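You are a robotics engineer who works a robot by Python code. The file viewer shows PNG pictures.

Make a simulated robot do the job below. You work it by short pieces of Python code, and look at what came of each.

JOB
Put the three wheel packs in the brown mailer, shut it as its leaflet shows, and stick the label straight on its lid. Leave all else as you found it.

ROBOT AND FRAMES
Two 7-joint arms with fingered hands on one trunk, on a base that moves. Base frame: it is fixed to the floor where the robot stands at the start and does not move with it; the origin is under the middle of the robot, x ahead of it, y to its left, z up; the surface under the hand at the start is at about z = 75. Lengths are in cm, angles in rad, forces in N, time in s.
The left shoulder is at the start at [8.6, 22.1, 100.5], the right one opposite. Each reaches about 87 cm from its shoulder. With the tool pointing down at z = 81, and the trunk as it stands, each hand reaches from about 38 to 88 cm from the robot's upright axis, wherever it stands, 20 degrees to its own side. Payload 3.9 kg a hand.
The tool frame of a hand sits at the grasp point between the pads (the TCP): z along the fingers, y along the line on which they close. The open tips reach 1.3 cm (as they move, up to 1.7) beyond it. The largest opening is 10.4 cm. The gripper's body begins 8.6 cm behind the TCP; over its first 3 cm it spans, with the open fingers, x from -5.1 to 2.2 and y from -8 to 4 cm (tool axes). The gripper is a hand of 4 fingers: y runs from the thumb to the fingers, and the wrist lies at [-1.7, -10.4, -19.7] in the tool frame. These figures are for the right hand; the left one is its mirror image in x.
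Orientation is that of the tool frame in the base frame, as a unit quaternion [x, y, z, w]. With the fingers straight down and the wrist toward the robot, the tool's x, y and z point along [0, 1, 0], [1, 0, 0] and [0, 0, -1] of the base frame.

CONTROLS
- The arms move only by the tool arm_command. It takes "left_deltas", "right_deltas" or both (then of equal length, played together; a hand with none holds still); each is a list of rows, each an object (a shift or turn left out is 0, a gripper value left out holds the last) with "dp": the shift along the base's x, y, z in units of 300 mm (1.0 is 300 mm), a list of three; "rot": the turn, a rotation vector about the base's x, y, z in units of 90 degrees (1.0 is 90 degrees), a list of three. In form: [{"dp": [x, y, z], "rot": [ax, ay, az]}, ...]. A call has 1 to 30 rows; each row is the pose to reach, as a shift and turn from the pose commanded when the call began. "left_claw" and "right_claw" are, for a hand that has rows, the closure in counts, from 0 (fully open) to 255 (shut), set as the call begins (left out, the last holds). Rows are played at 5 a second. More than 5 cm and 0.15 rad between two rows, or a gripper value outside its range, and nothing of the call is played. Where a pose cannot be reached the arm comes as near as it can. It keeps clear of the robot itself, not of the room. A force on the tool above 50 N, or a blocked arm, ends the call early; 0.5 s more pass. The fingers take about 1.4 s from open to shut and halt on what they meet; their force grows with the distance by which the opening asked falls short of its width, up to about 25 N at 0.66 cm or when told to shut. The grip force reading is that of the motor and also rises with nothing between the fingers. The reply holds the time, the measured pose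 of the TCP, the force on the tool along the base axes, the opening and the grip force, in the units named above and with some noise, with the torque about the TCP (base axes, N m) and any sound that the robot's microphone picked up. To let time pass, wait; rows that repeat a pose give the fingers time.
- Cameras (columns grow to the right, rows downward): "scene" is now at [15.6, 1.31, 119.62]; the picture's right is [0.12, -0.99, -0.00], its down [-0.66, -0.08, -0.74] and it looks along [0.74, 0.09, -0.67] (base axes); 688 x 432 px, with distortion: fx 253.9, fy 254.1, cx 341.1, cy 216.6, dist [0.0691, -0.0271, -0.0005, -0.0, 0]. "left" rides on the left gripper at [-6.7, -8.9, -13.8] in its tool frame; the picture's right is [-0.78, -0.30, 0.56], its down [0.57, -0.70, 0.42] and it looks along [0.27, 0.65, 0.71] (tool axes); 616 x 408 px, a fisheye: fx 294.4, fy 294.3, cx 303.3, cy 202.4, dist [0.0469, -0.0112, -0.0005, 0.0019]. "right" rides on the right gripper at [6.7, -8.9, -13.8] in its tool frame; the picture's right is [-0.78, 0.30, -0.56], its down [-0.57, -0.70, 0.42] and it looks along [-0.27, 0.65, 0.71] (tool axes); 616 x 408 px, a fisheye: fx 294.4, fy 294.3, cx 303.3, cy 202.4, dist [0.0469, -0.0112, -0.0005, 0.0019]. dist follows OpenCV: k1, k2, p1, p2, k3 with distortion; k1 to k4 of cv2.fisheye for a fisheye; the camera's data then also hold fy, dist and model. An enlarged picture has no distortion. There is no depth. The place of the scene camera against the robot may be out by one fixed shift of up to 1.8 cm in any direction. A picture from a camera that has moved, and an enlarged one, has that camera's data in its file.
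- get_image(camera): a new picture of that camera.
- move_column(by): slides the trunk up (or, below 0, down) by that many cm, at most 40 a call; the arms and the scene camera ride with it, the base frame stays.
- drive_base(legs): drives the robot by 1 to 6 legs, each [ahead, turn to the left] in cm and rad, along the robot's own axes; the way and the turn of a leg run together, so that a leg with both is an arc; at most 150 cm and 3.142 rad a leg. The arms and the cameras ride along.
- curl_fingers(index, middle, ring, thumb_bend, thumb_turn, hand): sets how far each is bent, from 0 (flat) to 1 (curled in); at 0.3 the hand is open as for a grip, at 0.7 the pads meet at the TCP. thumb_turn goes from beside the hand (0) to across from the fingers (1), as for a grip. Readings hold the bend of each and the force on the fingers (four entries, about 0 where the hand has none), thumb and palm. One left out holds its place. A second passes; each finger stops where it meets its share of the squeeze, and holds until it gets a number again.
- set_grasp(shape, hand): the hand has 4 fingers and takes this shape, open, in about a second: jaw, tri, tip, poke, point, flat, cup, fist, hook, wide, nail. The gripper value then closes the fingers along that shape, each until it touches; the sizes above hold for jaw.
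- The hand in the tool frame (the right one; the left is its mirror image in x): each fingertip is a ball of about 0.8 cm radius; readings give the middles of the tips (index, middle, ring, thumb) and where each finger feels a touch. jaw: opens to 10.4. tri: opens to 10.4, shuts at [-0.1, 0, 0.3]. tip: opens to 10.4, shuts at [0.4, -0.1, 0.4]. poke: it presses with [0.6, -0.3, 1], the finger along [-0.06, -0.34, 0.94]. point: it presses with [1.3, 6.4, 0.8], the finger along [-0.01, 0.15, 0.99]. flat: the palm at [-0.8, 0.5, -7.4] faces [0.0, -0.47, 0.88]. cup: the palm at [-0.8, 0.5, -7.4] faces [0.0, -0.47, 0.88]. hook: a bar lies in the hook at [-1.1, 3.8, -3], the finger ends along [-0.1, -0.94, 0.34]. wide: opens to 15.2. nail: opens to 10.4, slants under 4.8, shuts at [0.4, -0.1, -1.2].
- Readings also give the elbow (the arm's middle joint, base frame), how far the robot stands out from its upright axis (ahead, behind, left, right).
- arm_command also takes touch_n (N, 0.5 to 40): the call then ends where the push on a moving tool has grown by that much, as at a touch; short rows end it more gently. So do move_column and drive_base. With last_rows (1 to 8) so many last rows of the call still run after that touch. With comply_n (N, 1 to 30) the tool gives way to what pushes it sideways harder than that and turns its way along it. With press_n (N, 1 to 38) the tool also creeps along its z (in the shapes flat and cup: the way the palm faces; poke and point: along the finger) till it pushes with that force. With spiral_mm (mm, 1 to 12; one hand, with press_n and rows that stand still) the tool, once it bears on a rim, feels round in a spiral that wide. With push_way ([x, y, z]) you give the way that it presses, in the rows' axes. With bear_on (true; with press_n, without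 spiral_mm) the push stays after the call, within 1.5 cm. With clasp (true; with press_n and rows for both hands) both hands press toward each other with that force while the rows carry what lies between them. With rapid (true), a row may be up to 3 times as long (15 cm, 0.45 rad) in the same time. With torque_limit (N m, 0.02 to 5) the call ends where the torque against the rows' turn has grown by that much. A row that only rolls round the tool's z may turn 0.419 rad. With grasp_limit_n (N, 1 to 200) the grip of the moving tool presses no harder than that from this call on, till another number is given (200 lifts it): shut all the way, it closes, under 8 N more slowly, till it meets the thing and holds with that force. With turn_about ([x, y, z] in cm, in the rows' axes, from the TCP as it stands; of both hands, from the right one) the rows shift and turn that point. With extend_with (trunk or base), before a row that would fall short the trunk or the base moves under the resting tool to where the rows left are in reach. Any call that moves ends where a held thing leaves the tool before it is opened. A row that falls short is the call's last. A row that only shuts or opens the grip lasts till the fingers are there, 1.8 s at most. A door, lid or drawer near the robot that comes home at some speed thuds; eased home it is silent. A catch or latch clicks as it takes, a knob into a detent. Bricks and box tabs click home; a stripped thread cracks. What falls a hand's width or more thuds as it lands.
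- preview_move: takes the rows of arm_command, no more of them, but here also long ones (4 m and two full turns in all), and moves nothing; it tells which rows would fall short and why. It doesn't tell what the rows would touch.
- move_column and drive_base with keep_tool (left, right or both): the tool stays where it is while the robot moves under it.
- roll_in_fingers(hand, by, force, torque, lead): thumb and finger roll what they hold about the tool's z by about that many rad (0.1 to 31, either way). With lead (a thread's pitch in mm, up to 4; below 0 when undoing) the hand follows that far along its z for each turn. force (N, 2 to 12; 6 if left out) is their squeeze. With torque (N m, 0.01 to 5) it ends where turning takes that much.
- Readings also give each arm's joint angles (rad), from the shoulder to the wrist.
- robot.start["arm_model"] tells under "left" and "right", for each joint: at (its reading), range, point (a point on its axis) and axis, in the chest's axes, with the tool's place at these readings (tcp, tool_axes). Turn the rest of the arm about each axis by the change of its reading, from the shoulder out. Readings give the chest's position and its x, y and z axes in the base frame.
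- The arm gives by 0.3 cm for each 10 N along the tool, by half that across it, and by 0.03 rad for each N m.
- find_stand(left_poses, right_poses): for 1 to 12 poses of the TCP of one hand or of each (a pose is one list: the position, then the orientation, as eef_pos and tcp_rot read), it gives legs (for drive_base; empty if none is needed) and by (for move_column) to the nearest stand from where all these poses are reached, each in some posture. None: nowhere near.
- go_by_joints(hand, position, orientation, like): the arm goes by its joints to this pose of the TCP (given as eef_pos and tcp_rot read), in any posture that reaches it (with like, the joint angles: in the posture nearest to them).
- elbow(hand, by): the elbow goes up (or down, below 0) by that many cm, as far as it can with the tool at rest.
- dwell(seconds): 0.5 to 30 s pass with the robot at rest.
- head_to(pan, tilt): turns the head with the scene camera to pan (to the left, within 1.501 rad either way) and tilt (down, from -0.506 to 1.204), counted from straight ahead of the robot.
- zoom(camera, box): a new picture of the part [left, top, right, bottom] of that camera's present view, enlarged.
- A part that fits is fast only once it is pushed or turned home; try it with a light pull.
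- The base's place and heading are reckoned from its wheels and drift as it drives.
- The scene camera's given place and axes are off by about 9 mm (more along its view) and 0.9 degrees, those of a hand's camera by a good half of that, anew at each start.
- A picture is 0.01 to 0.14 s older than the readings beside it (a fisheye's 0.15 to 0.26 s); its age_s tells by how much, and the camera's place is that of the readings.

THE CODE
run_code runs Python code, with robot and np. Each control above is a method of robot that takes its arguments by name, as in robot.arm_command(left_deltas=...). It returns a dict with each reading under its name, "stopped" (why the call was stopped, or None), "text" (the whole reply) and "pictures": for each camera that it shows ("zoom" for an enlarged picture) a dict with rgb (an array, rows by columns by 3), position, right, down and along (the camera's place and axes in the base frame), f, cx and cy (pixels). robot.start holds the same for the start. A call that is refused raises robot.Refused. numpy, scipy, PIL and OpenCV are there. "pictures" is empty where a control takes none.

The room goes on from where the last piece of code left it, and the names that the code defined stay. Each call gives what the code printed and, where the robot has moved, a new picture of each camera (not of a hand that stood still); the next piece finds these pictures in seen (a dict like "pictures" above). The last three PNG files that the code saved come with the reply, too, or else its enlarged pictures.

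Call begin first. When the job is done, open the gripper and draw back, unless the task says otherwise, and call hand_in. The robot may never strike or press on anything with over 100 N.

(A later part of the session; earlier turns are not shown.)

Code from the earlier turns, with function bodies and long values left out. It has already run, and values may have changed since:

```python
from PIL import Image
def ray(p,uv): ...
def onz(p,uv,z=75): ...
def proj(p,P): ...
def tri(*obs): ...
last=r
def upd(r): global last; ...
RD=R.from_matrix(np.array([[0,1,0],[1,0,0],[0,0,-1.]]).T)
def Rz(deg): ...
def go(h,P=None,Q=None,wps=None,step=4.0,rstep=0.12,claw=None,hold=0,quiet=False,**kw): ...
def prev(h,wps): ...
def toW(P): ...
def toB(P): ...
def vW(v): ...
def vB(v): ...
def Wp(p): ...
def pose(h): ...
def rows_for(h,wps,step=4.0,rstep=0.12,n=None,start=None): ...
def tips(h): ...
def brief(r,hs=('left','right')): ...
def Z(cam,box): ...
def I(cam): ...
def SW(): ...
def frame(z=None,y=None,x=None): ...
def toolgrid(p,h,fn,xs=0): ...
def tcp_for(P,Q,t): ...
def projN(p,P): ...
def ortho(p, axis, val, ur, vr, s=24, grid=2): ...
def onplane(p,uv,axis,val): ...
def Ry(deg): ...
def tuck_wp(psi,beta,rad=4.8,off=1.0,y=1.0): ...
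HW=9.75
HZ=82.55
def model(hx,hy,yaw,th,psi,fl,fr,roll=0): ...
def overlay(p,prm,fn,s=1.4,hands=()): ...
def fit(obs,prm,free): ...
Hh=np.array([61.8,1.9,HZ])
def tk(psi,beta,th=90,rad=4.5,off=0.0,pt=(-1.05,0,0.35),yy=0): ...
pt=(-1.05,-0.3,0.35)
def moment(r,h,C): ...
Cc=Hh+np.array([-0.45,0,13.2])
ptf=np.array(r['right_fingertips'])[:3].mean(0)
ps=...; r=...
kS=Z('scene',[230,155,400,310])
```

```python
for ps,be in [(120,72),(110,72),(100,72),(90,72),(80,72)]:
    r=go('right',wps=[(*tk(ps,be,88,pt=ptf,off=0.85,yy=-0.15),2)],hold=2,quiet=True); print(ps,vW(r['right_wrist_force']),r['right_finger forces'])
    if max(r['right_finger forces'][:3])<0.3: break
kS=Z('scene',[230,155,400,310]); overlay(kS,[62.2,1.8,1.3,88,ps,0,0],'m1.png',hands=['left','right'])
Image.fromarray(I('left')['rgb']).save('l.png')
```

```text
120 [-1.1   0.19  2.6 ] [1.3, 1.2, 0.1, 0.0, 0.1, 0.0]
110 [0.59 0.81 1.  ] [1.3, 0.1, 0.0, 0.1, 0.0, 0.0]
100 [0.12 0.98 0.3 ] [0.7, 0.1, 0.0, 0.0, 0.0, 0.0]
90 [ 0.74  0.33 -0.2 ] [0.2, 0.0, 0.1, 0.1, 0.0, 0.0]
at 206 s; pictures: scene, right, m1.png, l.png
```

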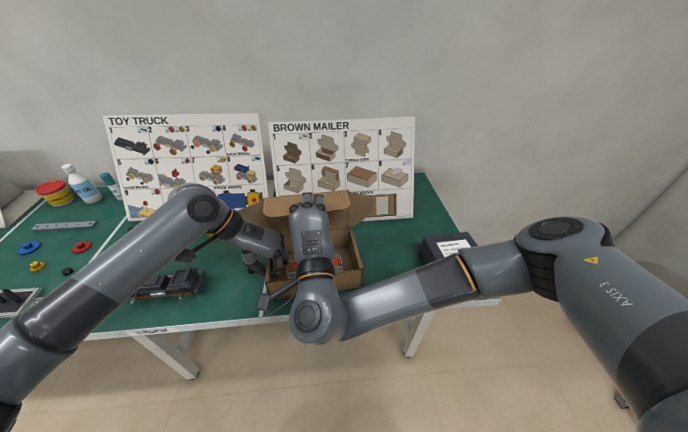

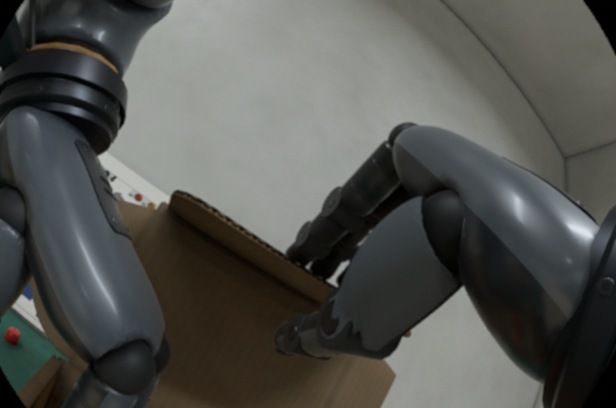

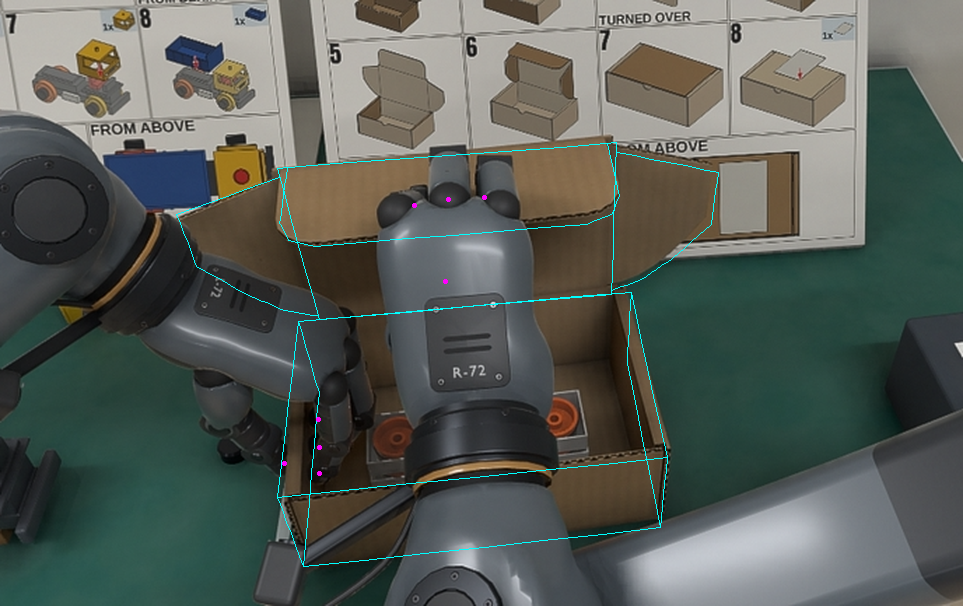

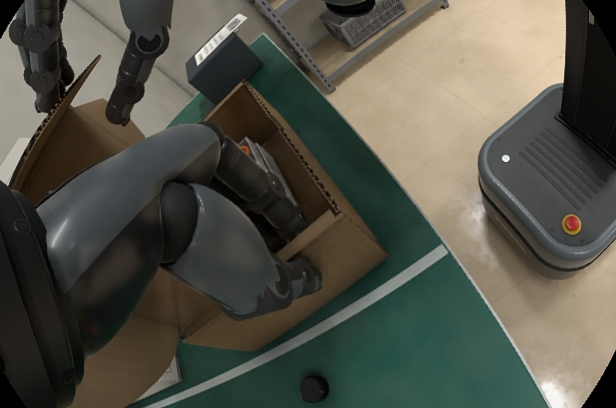

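```python
P,Q=pose('right')
r=go('right',wps=[(P+[0,0,1.2],Q),(P+[-6,0,2],Q),((50,-14,104),Ry(-30)*RD),((50,-22,102),RD)],step=2.5,hold=1)
kS=Z('scene',[230,155,400,310]); kR=Z('right',[0,0,260,260])
```

```text
right posW [ 50.   -22.24 101.94] F [-0.58 -0.49 -0.3 ] w 3.23 gf 0.1 ff [0.1, 0.0, 0.0, 0.0, 0.1, 0.1]
  >> None ["right joints allow a turn about the tool's z of: [1.92, -4.014]"]
at 210 s; pictures: scene, right, 195_zoom.png, 196_zoom.png
```

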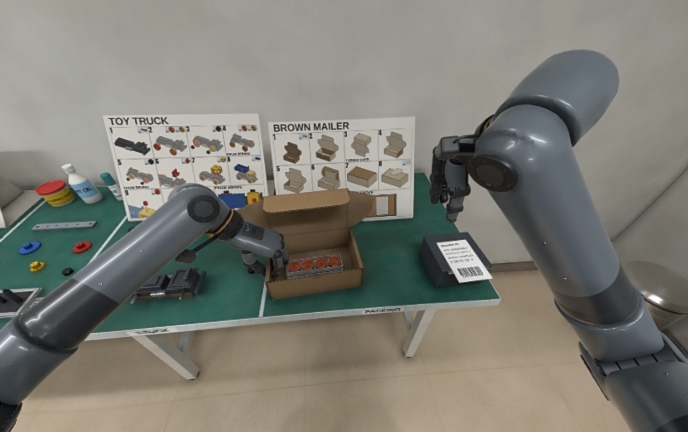

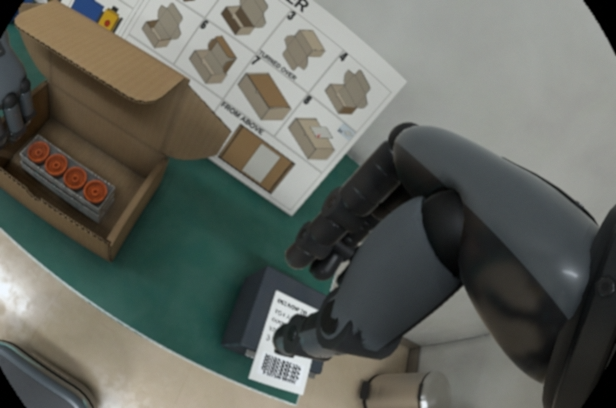

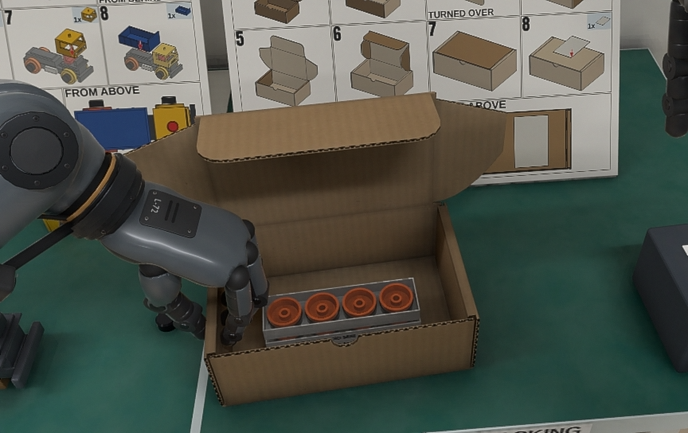

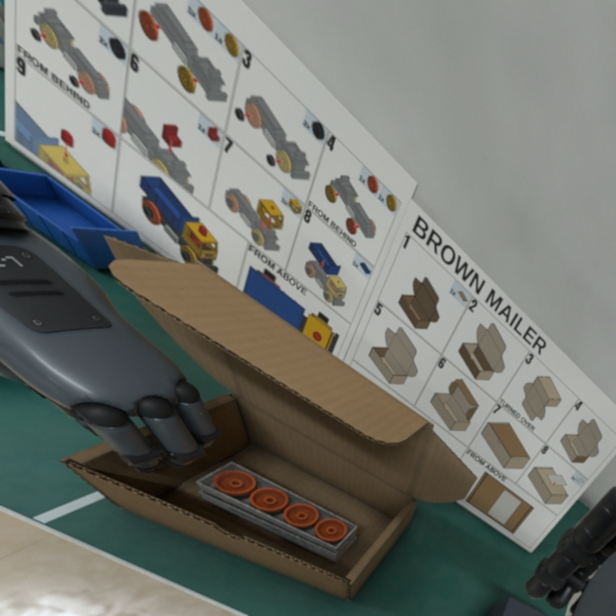

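```python
_m=model
def model(*a):
    M=_m(*a); M['EL']=M['tuck'][3]; M['ER']=M['tuck'][4]; return M
p2=fit([(kS,dict(FLt=(204,356),FRt=(479,318),FLb=(223,405),FRb=(472,366),RRt=(448,203),CL=(196,117),CR=(434,92),WR=(505,113),EL=(218,161),ER=(415,139)))],[62,1,0,90,90,0,0],[0,1,2,3,4,7])
overlay(kS,p2,'m1.png'); overlay(kR,p2,'m2.png')
```

```text
fit [62.64, 2.01, 3.12, 90.08, 83.0, 0, 0, -1.0] rms 0.14
at 210 s; pictures: m1.png, m2.png
```

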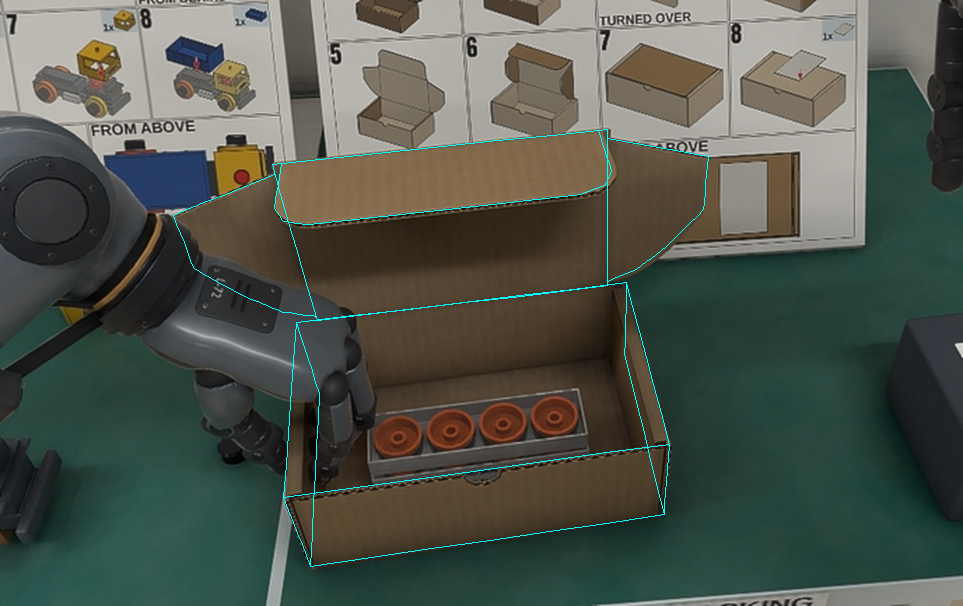

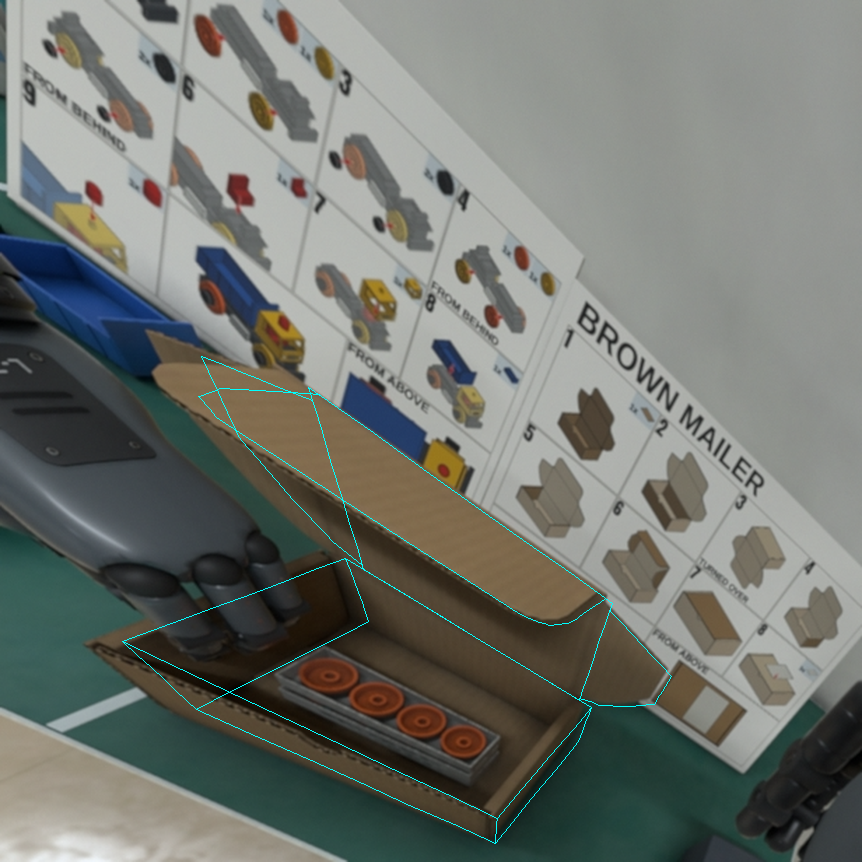

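```python
BY=3.6; Hh=np.array([62.2,2.2,HZ])
r=upd(robot.set_grasp(shape='tri',hand='right'))
def wg(sg,phi,gam,th=90,s_=8.1,rad=4.2,off=0.0,pt=(0,-0.25,0.35),tilt=25):
    t=np.radians(th); s=np.array([-np.cos(t),0,np.sin(t)]); nin=np.array([-np.sin(t),0,-np.cos(t)]); ey=np.array([0,sg*1.,0])
    f=np.radians(phi); d=ey*np.cos(f)+nin*np.sin(f); n=ey*np.sin(f)-nin*np.cos(f)
    tt=np.radians(tilt)
    Q=Rz(BY+sg*gam)*frame(z=(0,-sg*np.cos(tt),-np.sin(tt)),y=(1,0,0))
    return (tcp_for(Hh+Rz(BY).apply(ey*HW+s_*s+rad*d+off*n),Q,pt),Q)
w0=wg(-1,0,0); w1=wg(-1,0,0,rad=9.5,s_=10)
_=prev('right',[w1,w0,wg(-1,30,45),wg(-1,60,70),wg(-1,90,85),wg(-1,130,75)])
r=go('right',wps=[((54,-25,101),frame(z=(0,0.5,-0.87),y=(1,0,0))),(w1[0]+[0,-4,2],w1[1]),w1],claw=110,step=3,hold=1)
print(tips('right'),toW(last['right_elbow']))
kR=I('right'); overlay(kR,[62.2,2.2,3.6,90,83,0,0],'m2.png',hands=['right'])
```

```text
every row is in reach
right fingertips at the last pose, as now bent (base frame): [[64.3, -19.9, 91.8], [63.3, -20.3, 89.7], [57.1, -13.7, 90.4], [63.1, -8.3, 90.9]]
right posW [ 63.57 -17.1   92.71] F [-0.4   0.29  0.5 ] w 5.89 gf 0.0 ff [0.0, 0.0, 0.1, 0.0, 0.0, 0.0]
  >> None ["right joints allow a turn about the tool's z of: [2.443, -1.571]"]
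[[ 67.27 -16.02  93.46]
 [ 67.24 -16.93  91.58]
 [ 63.34 -23.22  92.35]
 [ 59.79 -17.1   92.56]] [ 21.53 -31.69  87.72]
at 214 s; pictures: scene, right, m2.png
```

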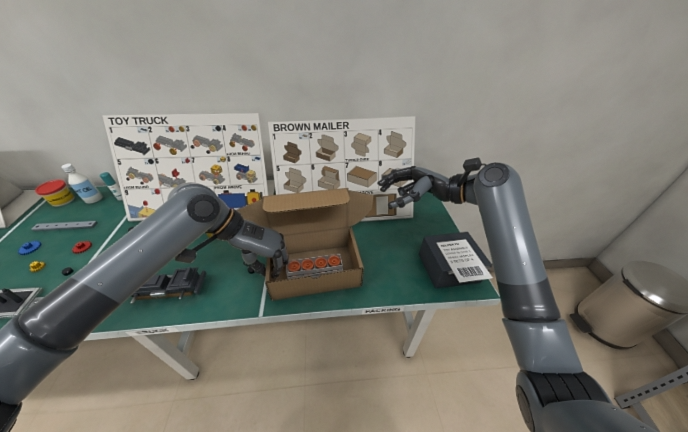

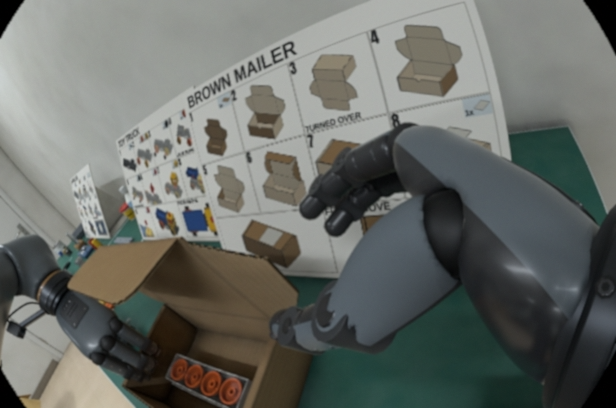

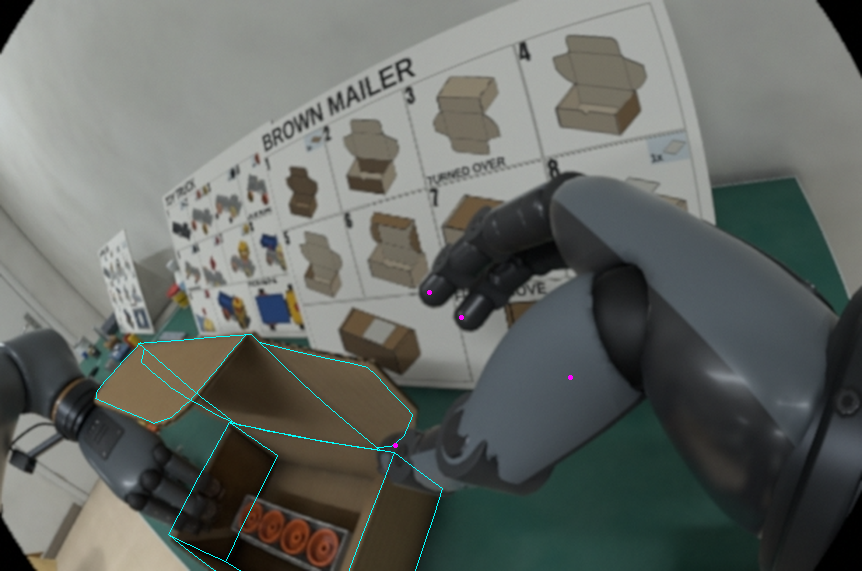

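```python
r=go('right',wps=[w0],step=1.5,hold=1)
r=go('right',wps=[w0],claw=255,hold=14,grasp_limit_n=20)
print(tips('right'))
Cw=Hh+Rz(BY).apply([0,-HW,8])
for ph,ga in [(8,15),(22,33),(45,55)]:
    r=go('right',wps=[(*wg(-1,ph,ga),5)],hold=2); brief(r,('left',)); print('M',moment(r,'right',Cw))
    if np.linalg.norm(r['right_wrist_force'])>15: break
kS=Z('scene',[230,155,400,310]); overlay(kS,[62.64,2.0,3.1,90,83,0,ph],'m1.png',hands=['left','right'])
```

```text
right posW [ 63.57 -12.09  91.03] F [-0.57 -0.18 -0.5 ] w 5.89 gf 0.2 ff [0.1, 0.1, 0.0, 0.0, 0.0, 0.1]
  >> None ["right joints allow a turn about the tool's z of: [2.443, -1.571]"]
right posW [ 63.36 -11.99  90.73] F [1.43 0.12 0.3 ] w 0.09 gf 19.8 ff [7.7, 9.2, 0.0, 0.0, 16.2, 0.0]
  >> None ["right joints allow a turn about the tool's z of: [2.443, -1.571]"]
[[ 64.24 -11.33  91.27]
 [ 64.16 -12.05  89.47]
 [ 63.07 -18.86  90.64]
 [ 62.75 -11.81  90.57]]
right posW [ 62.52 -12.14  90.76] F [0.11 0.66 0.3 ] w 0.09 gf 20.1 ff [7.1, 10.5, 0.0, 0.0, 17.2, 0.0]
  >> None ["right joints allow a turn about the tool's z of: [2.269, -3.491]"]
left posW [52.03 11.47 81.06] F [-0.79  0.18  3.  ] w 0.22 gf 20.3 ff [7.7, 8.6, 3.6, 0.1, 20.1, 0.0]
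  >> None ["right joints allow a turn about the tool's z of: [2.269, -3.491]"]
M [-0.02 -0.07  0.03]
right posW [ 61.51 -12.08  90.81] F [-0.52 -0.68 -0.8 ] w 0.08 gf 20.0 ff [6.9, 11.6, 0.0, 0.0, 17.7, 0.0]
  >> None ["right joints allow a turn about the tool's z of: [1.396, -6.109]"]
left posW [52.02 11.49 81.06] F [-0.4   0.29  3.4 ] w 0.22 gf 20.4 ff [7.6, 8.7, 3.8, 0.1, 20.4, 0.1]
  >> None ["right joints allow a turn about the tool's z of: [1.396, -6.109]"]
M [ 0.   -0.07  0.06]
right posW [ 60.02 -11.12  90.81] F [ 0.78 -0.49  1.4 ] w 0.13 gf 20.1 ff [6.8, 12.0, 0.0, 0.1, 18.1, 0.1]
  >> None ["right joints allow a turn about the tool's z of: [0.349, -5.934]"]
left posW [52.01 11.5  81.06] F [-0.49  0.58  2.9 ] w 0.22 gf 19.9 ff [7.4, 8.6, 3.8, 0.0, 20.5, 0.0]
  >> None ["right joints allow a turn about the tool's z of: [0.349, -5.934]"]
M [-0.08 -0.03  0.13]
at 224 s; pictures: scene, right, m1.png
```

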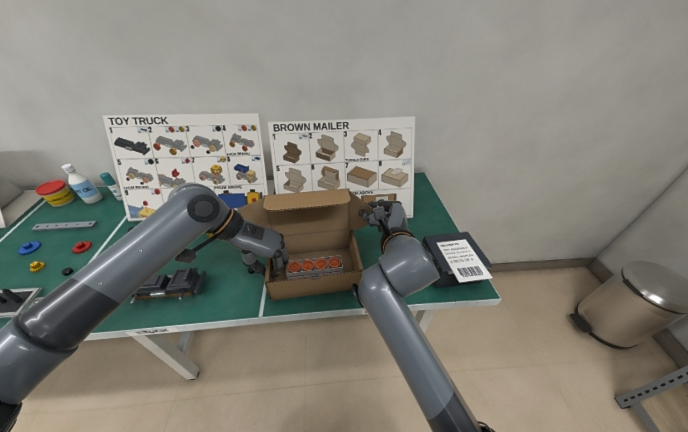

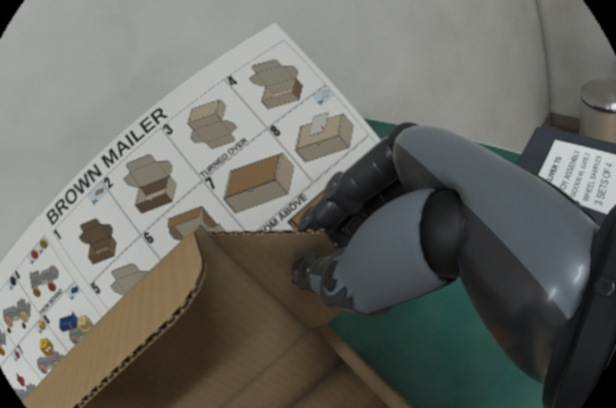

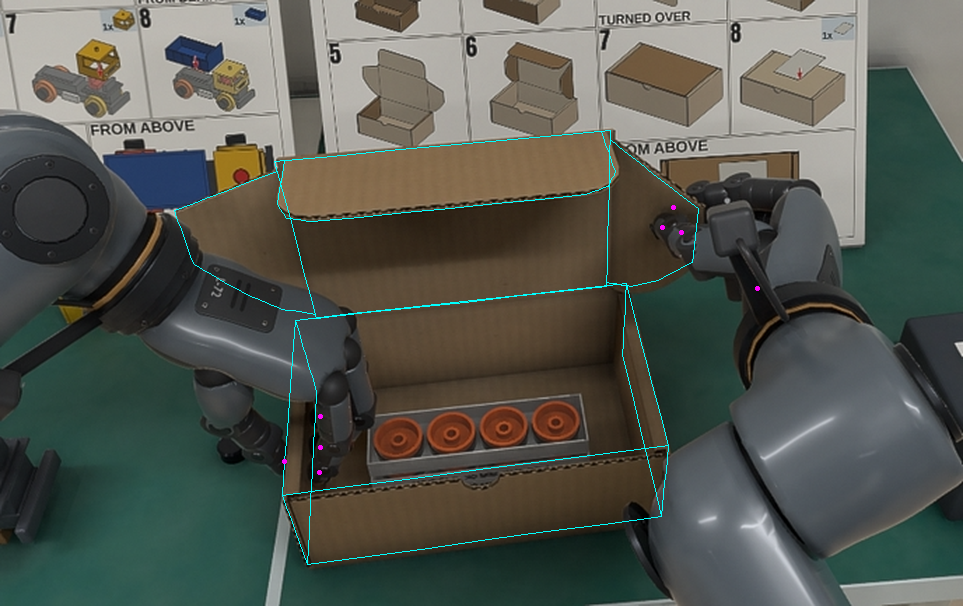

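```python
for ph,ga in [(65,70),(88,82)]:
    r=go('right',wps=[(*wg(-1,ph,ga),5)],hold=2); brief(r,('left',)); print('M',moment(r,'right',Cw),toW(last['right_elbow']))
    assert np.linalg.norm(r['right_wrist_force'])<15
r=upd(robot.curl_fingers(hand='right',thumb_bend=0.42)); brief(r,('right',)); print(r['right_fingertips'],r['right_bend'])
ptf=np.array(r['right_fingertips'])[:2].mean(0); print(ptf, tips('right'))
for ph,ga in [(102,80),(116,77),(131,74)]:
    r=go('right',wps=[(*wg(-1,ph,ga,pt=ptf,off=0.85),4)],hold=2); brief(r,('left',)); print('M',moment(r,'right',Cw))
    if np.linalg.norm(r['right_wrist_force'])>12: break
kS=Z('scene',[230,155,400,310]); overlay(kS,[62.64,2.0,3.1,90,83,0,ph],'m1.png',hands=['left','right'])
kR=I('right'); overlay(kR,[62.2,2.2,3.6,90,83,0,ph],'m2.png',hands=['right'])
```

```text
right posW [59.   -9.84 90.82] F [ 0.66 -1.47  0.7 ] w 0.12 gf 19.4 ff [6.9, 11.1, 0.0, 0.0, 16.7, 0.0]
  >> None ["right joints allow a turn about the tool's z of: [0.349, -4.189]"]
left posW [52.01 11.5  81.05] F [0.79 1.18 3.  ] w 0.22 gf 20.0 ff [7.6, 8.6, 3.5, 0.0, 20.4, 0.0]
  >> None ["right joints allow a turn about the tool's z of: [0.349, -4.189]"]
M [-0.13  0.    0.1 ] [ 10.9  -22.5   82.53]
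right posW [58.2  -8.18 90.7 ] F [ 0.43 -0.71 -0.3 ] w 0.13 gf 20.3 ff [7.4, 10.2, 0.0, 0.0, 16.1, 0.1]
  >> None ["right joints allow a turn about the tool's z of: [0.349, -4.189]"]
left posW [52.02 11.52 81.05] F [-0.13  1.11  4.  ] w 0.22 gf 20.2 ff [7.6, 8.3, 3.4, 0.0, 20.4, 0.0]
  >> None ["right joints allow a turn about the tool's z of: [0.349, -4.189]"]
M [-0.03 -0.07  0.03] [ 14.54 -22.32  83.45]
right posW [58.19 -8.18 90.73] F [ 0.25 -1.49  0.3 ] w 3.99 gf 0.7 ff [0.6, 0.9, 0.0, 0.1, 0.0, 0.0]
[[0.82, 0.91, 0.39], [-1.02, 0.87, 0.39], [-3.05, -0.52, -6.35], [-0.64, -4.42, 0.27]] [0.69, 0.69, 1.0, 0.44, 1.0]
[-0.1   0.89  0.39] [[59.06 -8.93 91.3 ]
 [58.29 -9.04 89.63]
 [51.19 -9.1  90.68]
 [57.26 -3.85 90.07]]
right posW [58.13 -7.02 90.87] F [-0.47 -2.55  0.2 ] w 4.03 gf 0.9 ff [1.4, 0.4, 0.1, 0.0, 0.0, 0.1]
  >> None ["right joints allow a turn about the tool's z of: [0.524, -4.189]"]
left posW [52.01 11.54 81.02] F [-0.99  2.21  2.6 ] w 0.22 gf 19.8 ff [7.9, 8.0, 2.9, 0.0, 20.9, 0.0]
  >> None ["right joints allow a turn about the tool's z of: [0.524, -4.189]"]
M [0.05 0.04 0.11]
right posW [58.08 -5.93 91.15] F [ 1.44 -3.01 -0.5 ] w 4.15 gf 0.6 ff [1.9, 0.1, 0.0, 0.0, 0.1, 0.0]
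  >> None ["right joints allow a turn about the tool's z of: [0.698, -4.189]"]
left posW [51.87 11.67 81.14] F [-1.97  2.01  3.4 ] w 0.15 gf 19.9 ff [7.6, 8.1, 3.2, 0.0, 21.6, 0.0]
  >> None ["right joints allow a turn about the tool's z of: [0.698, -4.189]"]
M [0.01 0.03 0.1 ]
right posW [58.3  -4.91 90.74] F [ 0.46 -1.85  0.3 ] w 4.09 gf 0.4 ff [1.7, 0.0, 0.0, 0.0, 0.1, 0.1]
  >> None ["right joints allow a turn about the tool's z of: [0.698, -4.363]"]
left posW [51.88 11.66 81.14] F [-0.19  2.35  2.9 ] w 0.16 gf 20.0 ff [8.6, 7.7, 2.4, 0.0, 21.2, 0.0]
  >> None ["right joints allow a turn about the tool's z of: [0.698, -4.363]"]
M [-0.01  0.03  0.04]
at 232 s; pictures: scene, right, m1.png, m2.png
```

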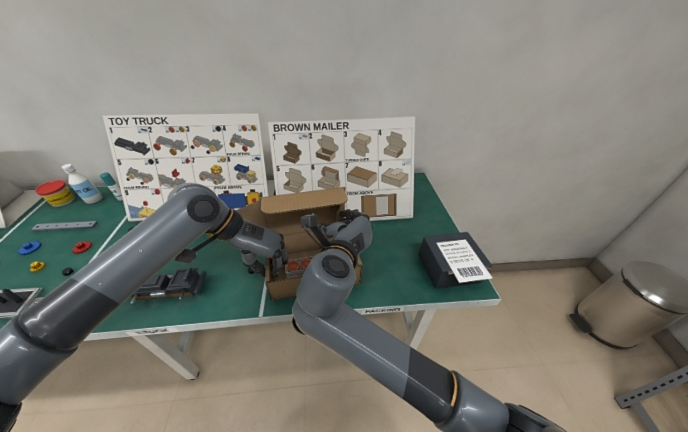

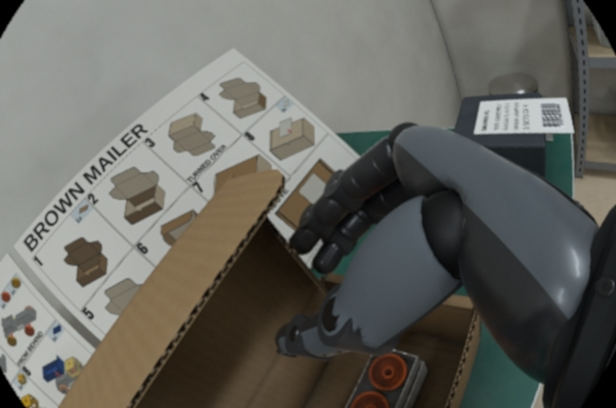

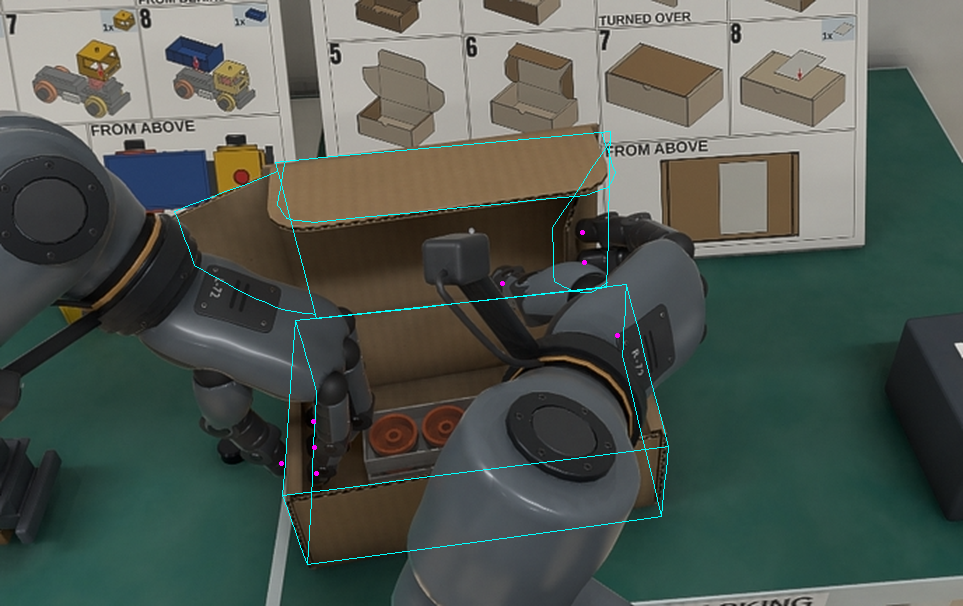

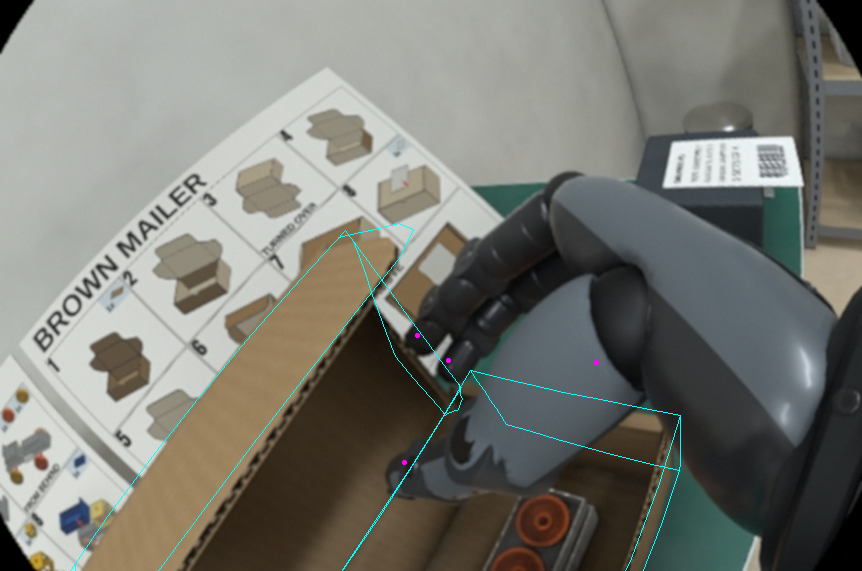

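```python
BY=5.0; Hh=np.array([62.35,2.7,HZ])
for ph,ga in [(134,72)]:
    r=go('right',wps=[(*wg(-1,ph,ga,pt=ptf,off=0.85),4)],hold=3); brief(r,('left',)); print(tips('right'))
kR=I('right'); overlay(kR,[62.35,2.7,5,90,83,0,ph],'m2.png',hands=['right'])
kS=Z('scene',[230,155,400,310]); overlay(kS,[62.8,2.5,4.3,90,83,0,ph],'m1.png',hands=['left','right'])
```

```text
right posW [58.78 -4.35 90.82] F [-0.94 -2.38  0.2 ] w 4.09 gf 0.8 ff [1.5, 0.1, 0.0, 0.0, 0.0, 0.1]
  >> None ["right joints allow a turn about the tool's z of: [0.698, -4.363]"]
left posW [51.88 11.66 81.13] F [-0.25  2.85  4.1 ] w 0.16 gf 20.0 ff [10.0, 7.6, 1.8, 0.0, 21.9, 0.1]
  >> None ["right joints allow a turn about the tool's z of: [0.698, -4.363]"]
[[59.8  -5.04 91.38]
 [59.   -5.15 89.65]
 [52.08 -6.6  90.72]
 [57.04 -0.28 90.15]]
at 233 s; pictures: scene, right, m2.png, m1.png
```

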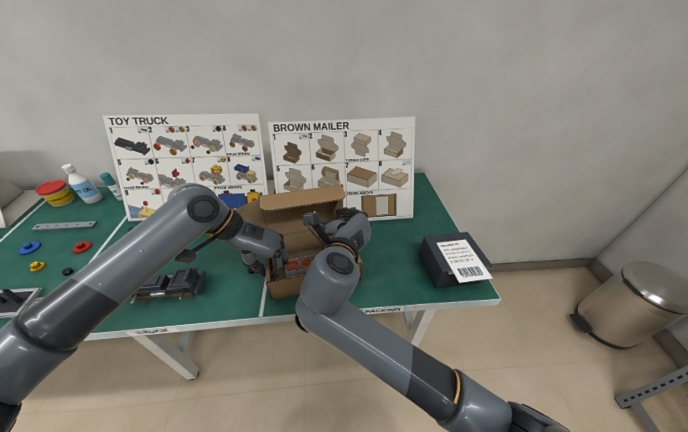

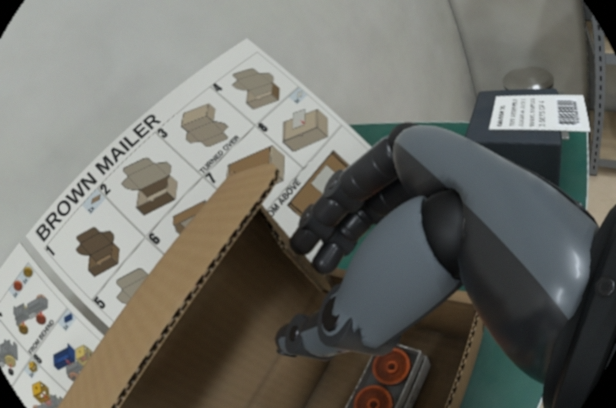

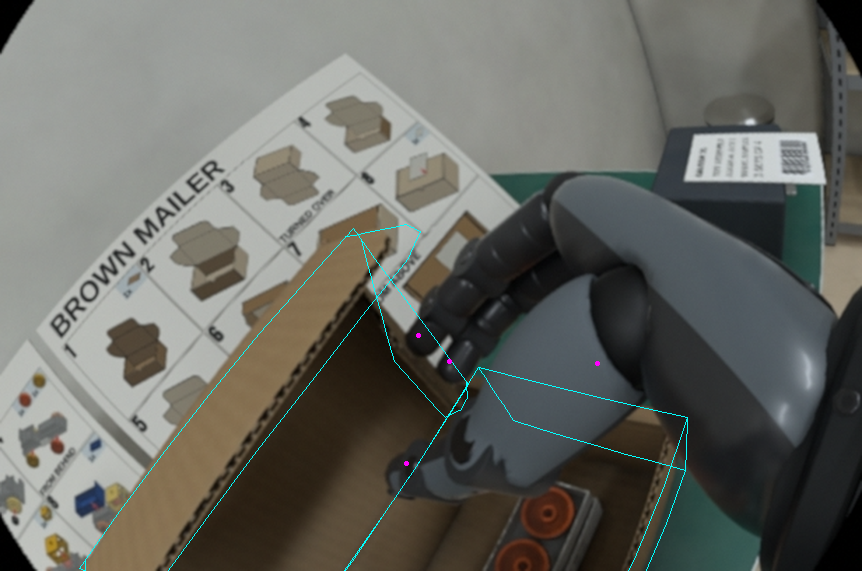

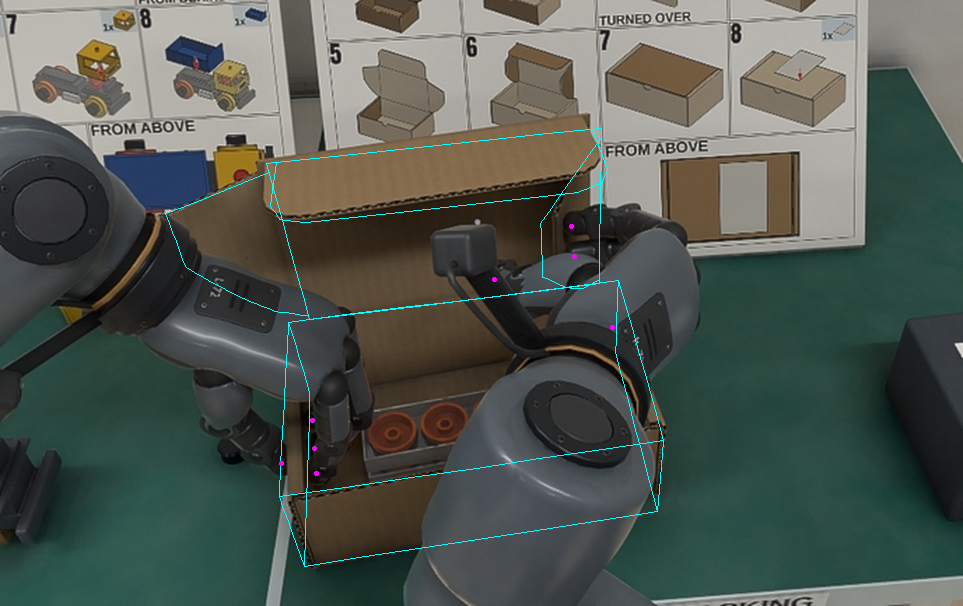

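```python
for ph,ga in [(115,72),(100,72),(85,72),(72,70),(60,65)]:
    r=go('right',wps=[(*wg(-1,ph,ga,pt=ptf,off=0.85),2)],hold=2,quiet=True); print(ph,vW(r['right_wrist_force']),r['right_finger forces'])
    if max(r['right_finger forces'][:3])<0.2: break
P,Q=pose('right')
r=go('right',wps=[(P+[-0.3,-1.0,0],Q),(P+[-6,-3,2],Q),((52,-22,100),Rz(-40)*frame(z=(0,0.5,-0.87),y=(1,0,0))),((50,-20,104),RD)],step=2.5,hold=1)
kS=Z('scene',[230,155,400,310]); kR=Z('right',[60,30,280,250])
```

```text
115 [-0.19 -0.06 -0.8 ] [0.7, 0.0, 0.0, 0.0, 0.0, 0.1]
100 [-0.59  0.55 -0.4 ] [0.4, 0.1, 0.0, 0.1, 0.0, 0.0]
85 [ 0.23 -0.76  0.3 ] [0.1, 0.0, 0.1, 0.1, 0.0, 0.0]
right posW [ 49.92 -20.22 104.04] F [ 0.54 -0.04  0.4 ] w 3.84 gf 0.1 ff [0.1, 0.0, 0.1, 0.0, 0.1, 0.0]
  >> None ["right joints allow a turn about the tool's z of: [1.92, -4.014]"]
at 240 s; pictures: scene, right, 227_zoom.png, 228_zoom.png
```

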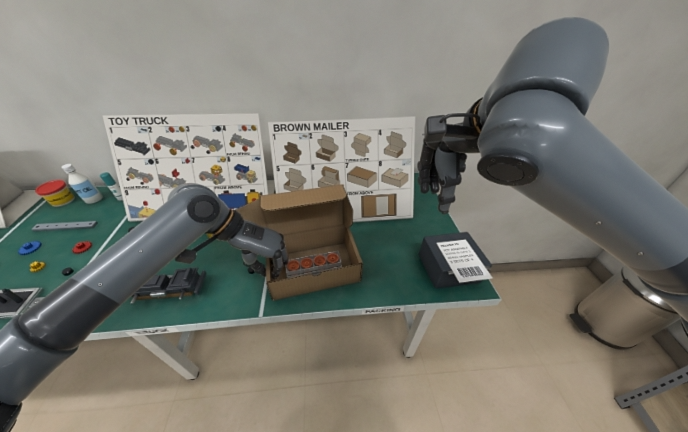

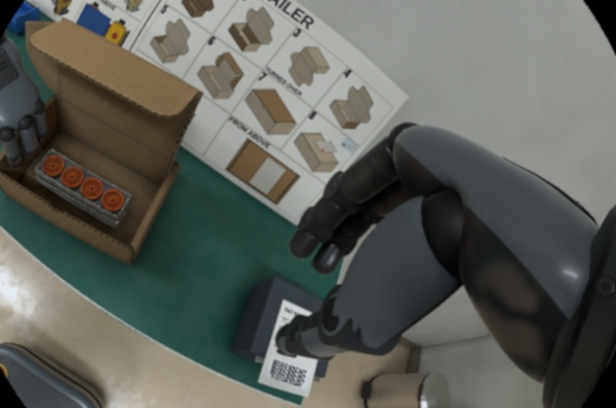

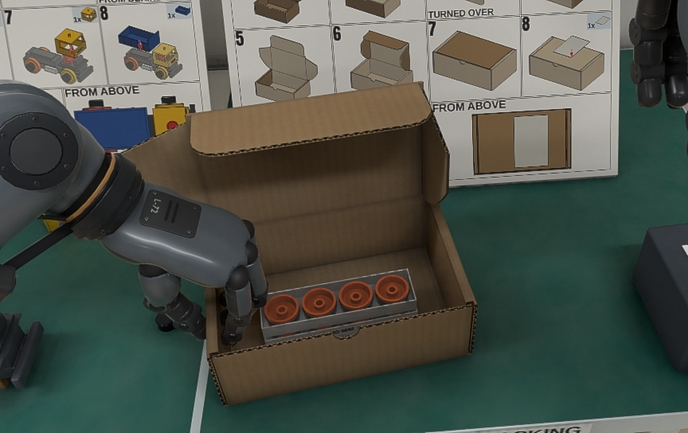

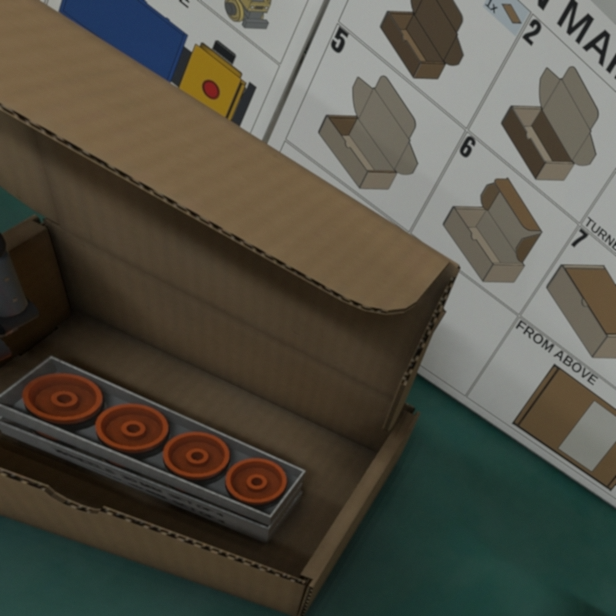

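```python
p3=fit([(kS,dict(FLt=(207,354),FRt=(477,301),FLb=(226,404),FRb=(471,351),RRt=(441,194),CL=(188,114),CR=(420,81),WR=(447,149),VR=(448,186),EL=(213,155),ER=(406,126)))],[62,1,0,90,90,0,70],[0,1,2,3,4,6,7])
overlay(kS,p3,'m1.png'); overlay(kR,p3,'m2.png')
```

```text
fit [63.37, 2.6, 6.17, 92.93, 87.31, 0, 82.79, -1.89] rms 0.2
at 240 s; pictures: m1.png, m2.png
```

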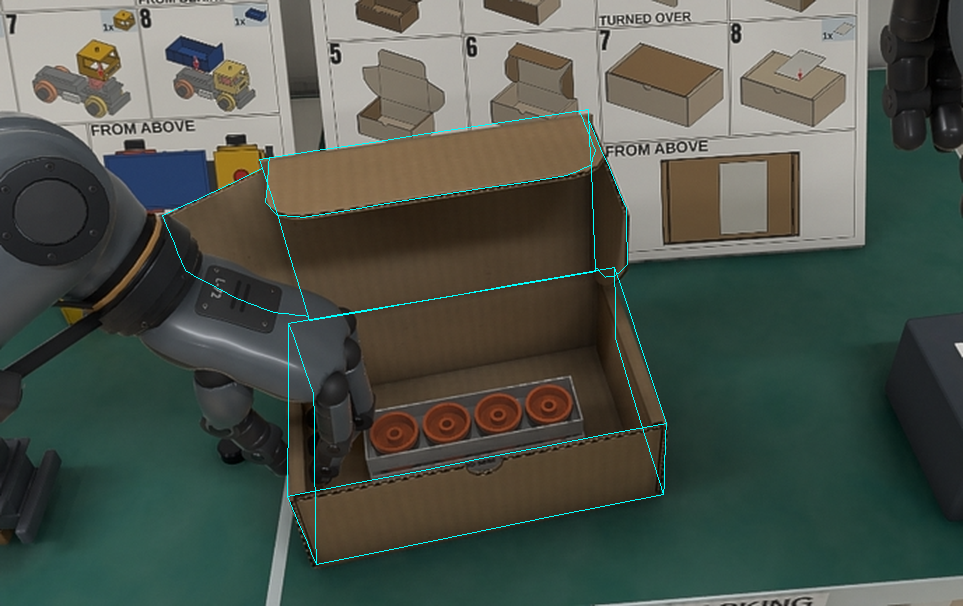

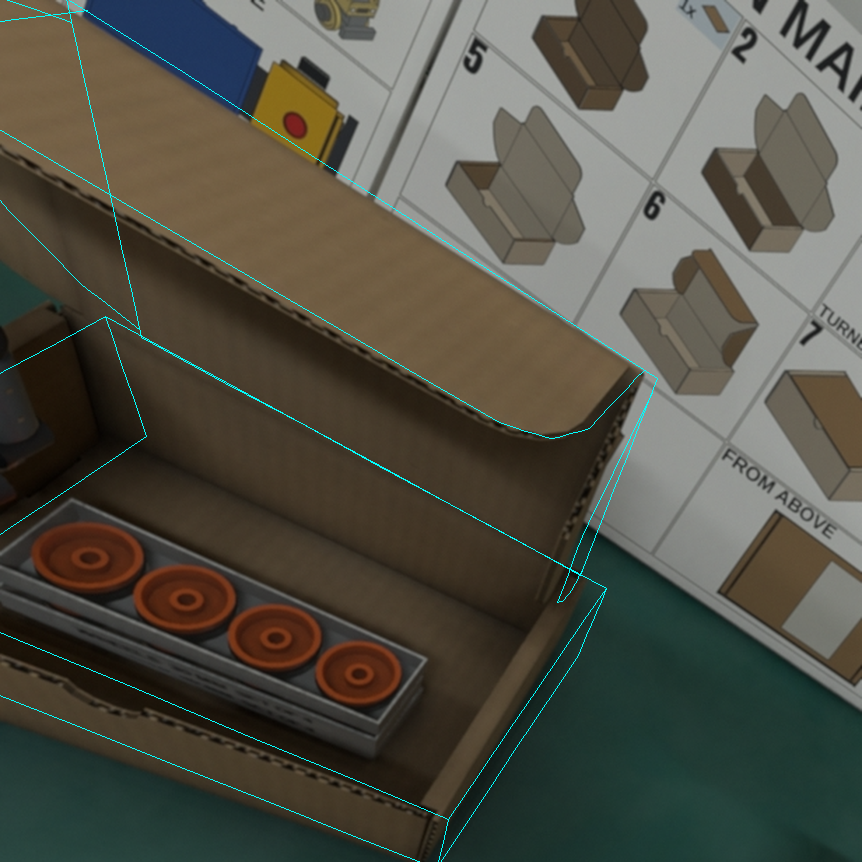

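```python
P,Q=pose('left')
r=go('left',wps=[(P+[-0.2,-0.1,0],Rz(-7.5)*Q,6)],hold=2)
P,Q=pose('left')
r=go('left',P,Q,claw=165,hold=5)
r=go('left',wps=[(P+[0,0,4],Q,4),(P+[-2,4,7],Q),((48,24,95),Rz(-70)*RD),((48,22,104),RD)],step=2.5,hold=1)
kS=Z('scene',[230,155,400,310]); kL=Z('left',[330,90,580,340]); kR=I('right')
```

```text
left posW [51.82 11.35 81.03] F [-0.27  0.54  3.  ] w 0.31 gf 20.5 ff [12.1, 8.4, 1.0, 0.0, 22.3, 0.0]
  >> None ["left joints allow a turn about the tool's z of: [2.443, -2.793]"]
left posW [51.66 11.47 80.92] F [-0.4   0.29  0.1 ] w 3.63 gf 0.0 ff [0.2, 0.1, 0.0, 0.0, 0.0, 0.0]
  >> None ["left joints allow a turn about the tool's z of: [2.443, -2.793]"]
left posW [ 48.1   22.09 104.07] F [ 0.44 -0.07  0.  ] w 3.63 gf 0.0 ff [0.0, 0.0, 0.0, 0.0, 0.0, 0.1]
  >> None ["left joints allow a turn about the tool's z of: [4.014, -1.92]"]
at 250 s; pictures: scene, left, 233_zoom.png, 234_zoom.png
```

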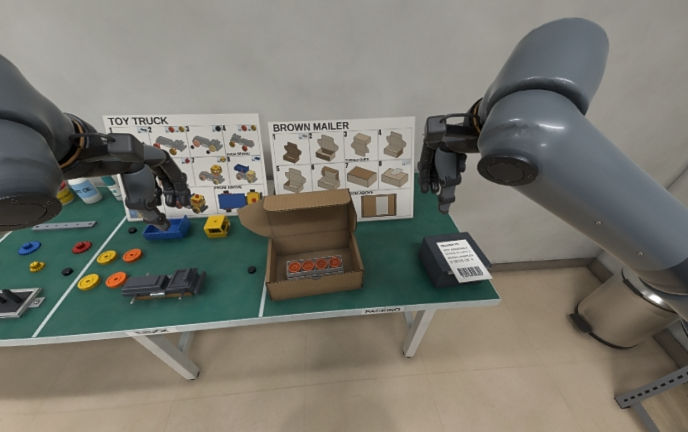

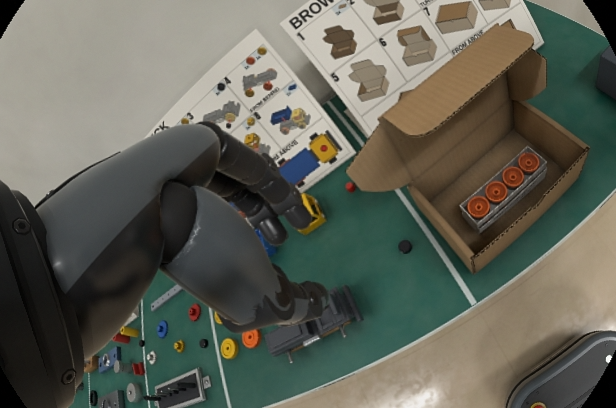

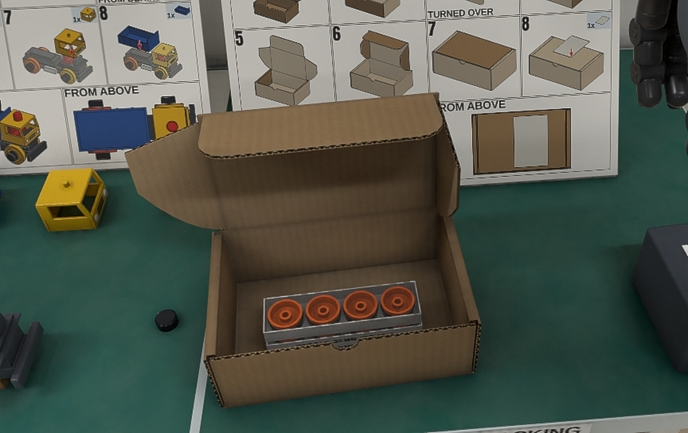

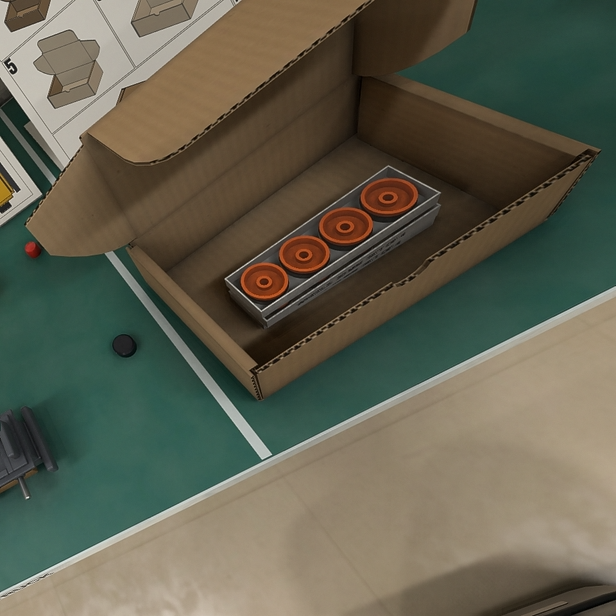

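```python
p4=fit([(kS,dict(FLt=(204,357),FRt=(481,322),FLb=(223,407),FRb=(475,371),RRt=(452,212),RLt=(212,231),CL=(198,116),CR=(438,92),WR=(458,164),VR=(459,203),WL=(125,155),EL=(219,158),ER=(419,138)))],[62,1,0,90,90,0,70],[0,1,2,3,4,5,6])
p4L=fit([(kL,dict(FLt=(250,374),FRt=(600,151),FLb=(260,400),FRb=(548,218),RRt=(368,74),RLt=(128,248),CL=(84,135),WL=(26,224),VL=(51,254),EL=(152,163)))],p4,[0,1,2,3,4,5])
overlay(kS,p4,'m1.png'); overlay(kL,p4L,'m2.png')
r=upd(robot.set_grasp(shape='jaw',hand='right'))
```

```text
fit [62.22, 1.83, 3.08, 93.07, 86.41, 6.18, 83.29, 0] rms 0.25
fit [62.68, 2.3, 4.1, 95.12, 92.45, 5.08, 83.29, 0] rms 0.49
at 251 s; pictures: scene, right, m1.png, m2.png
```

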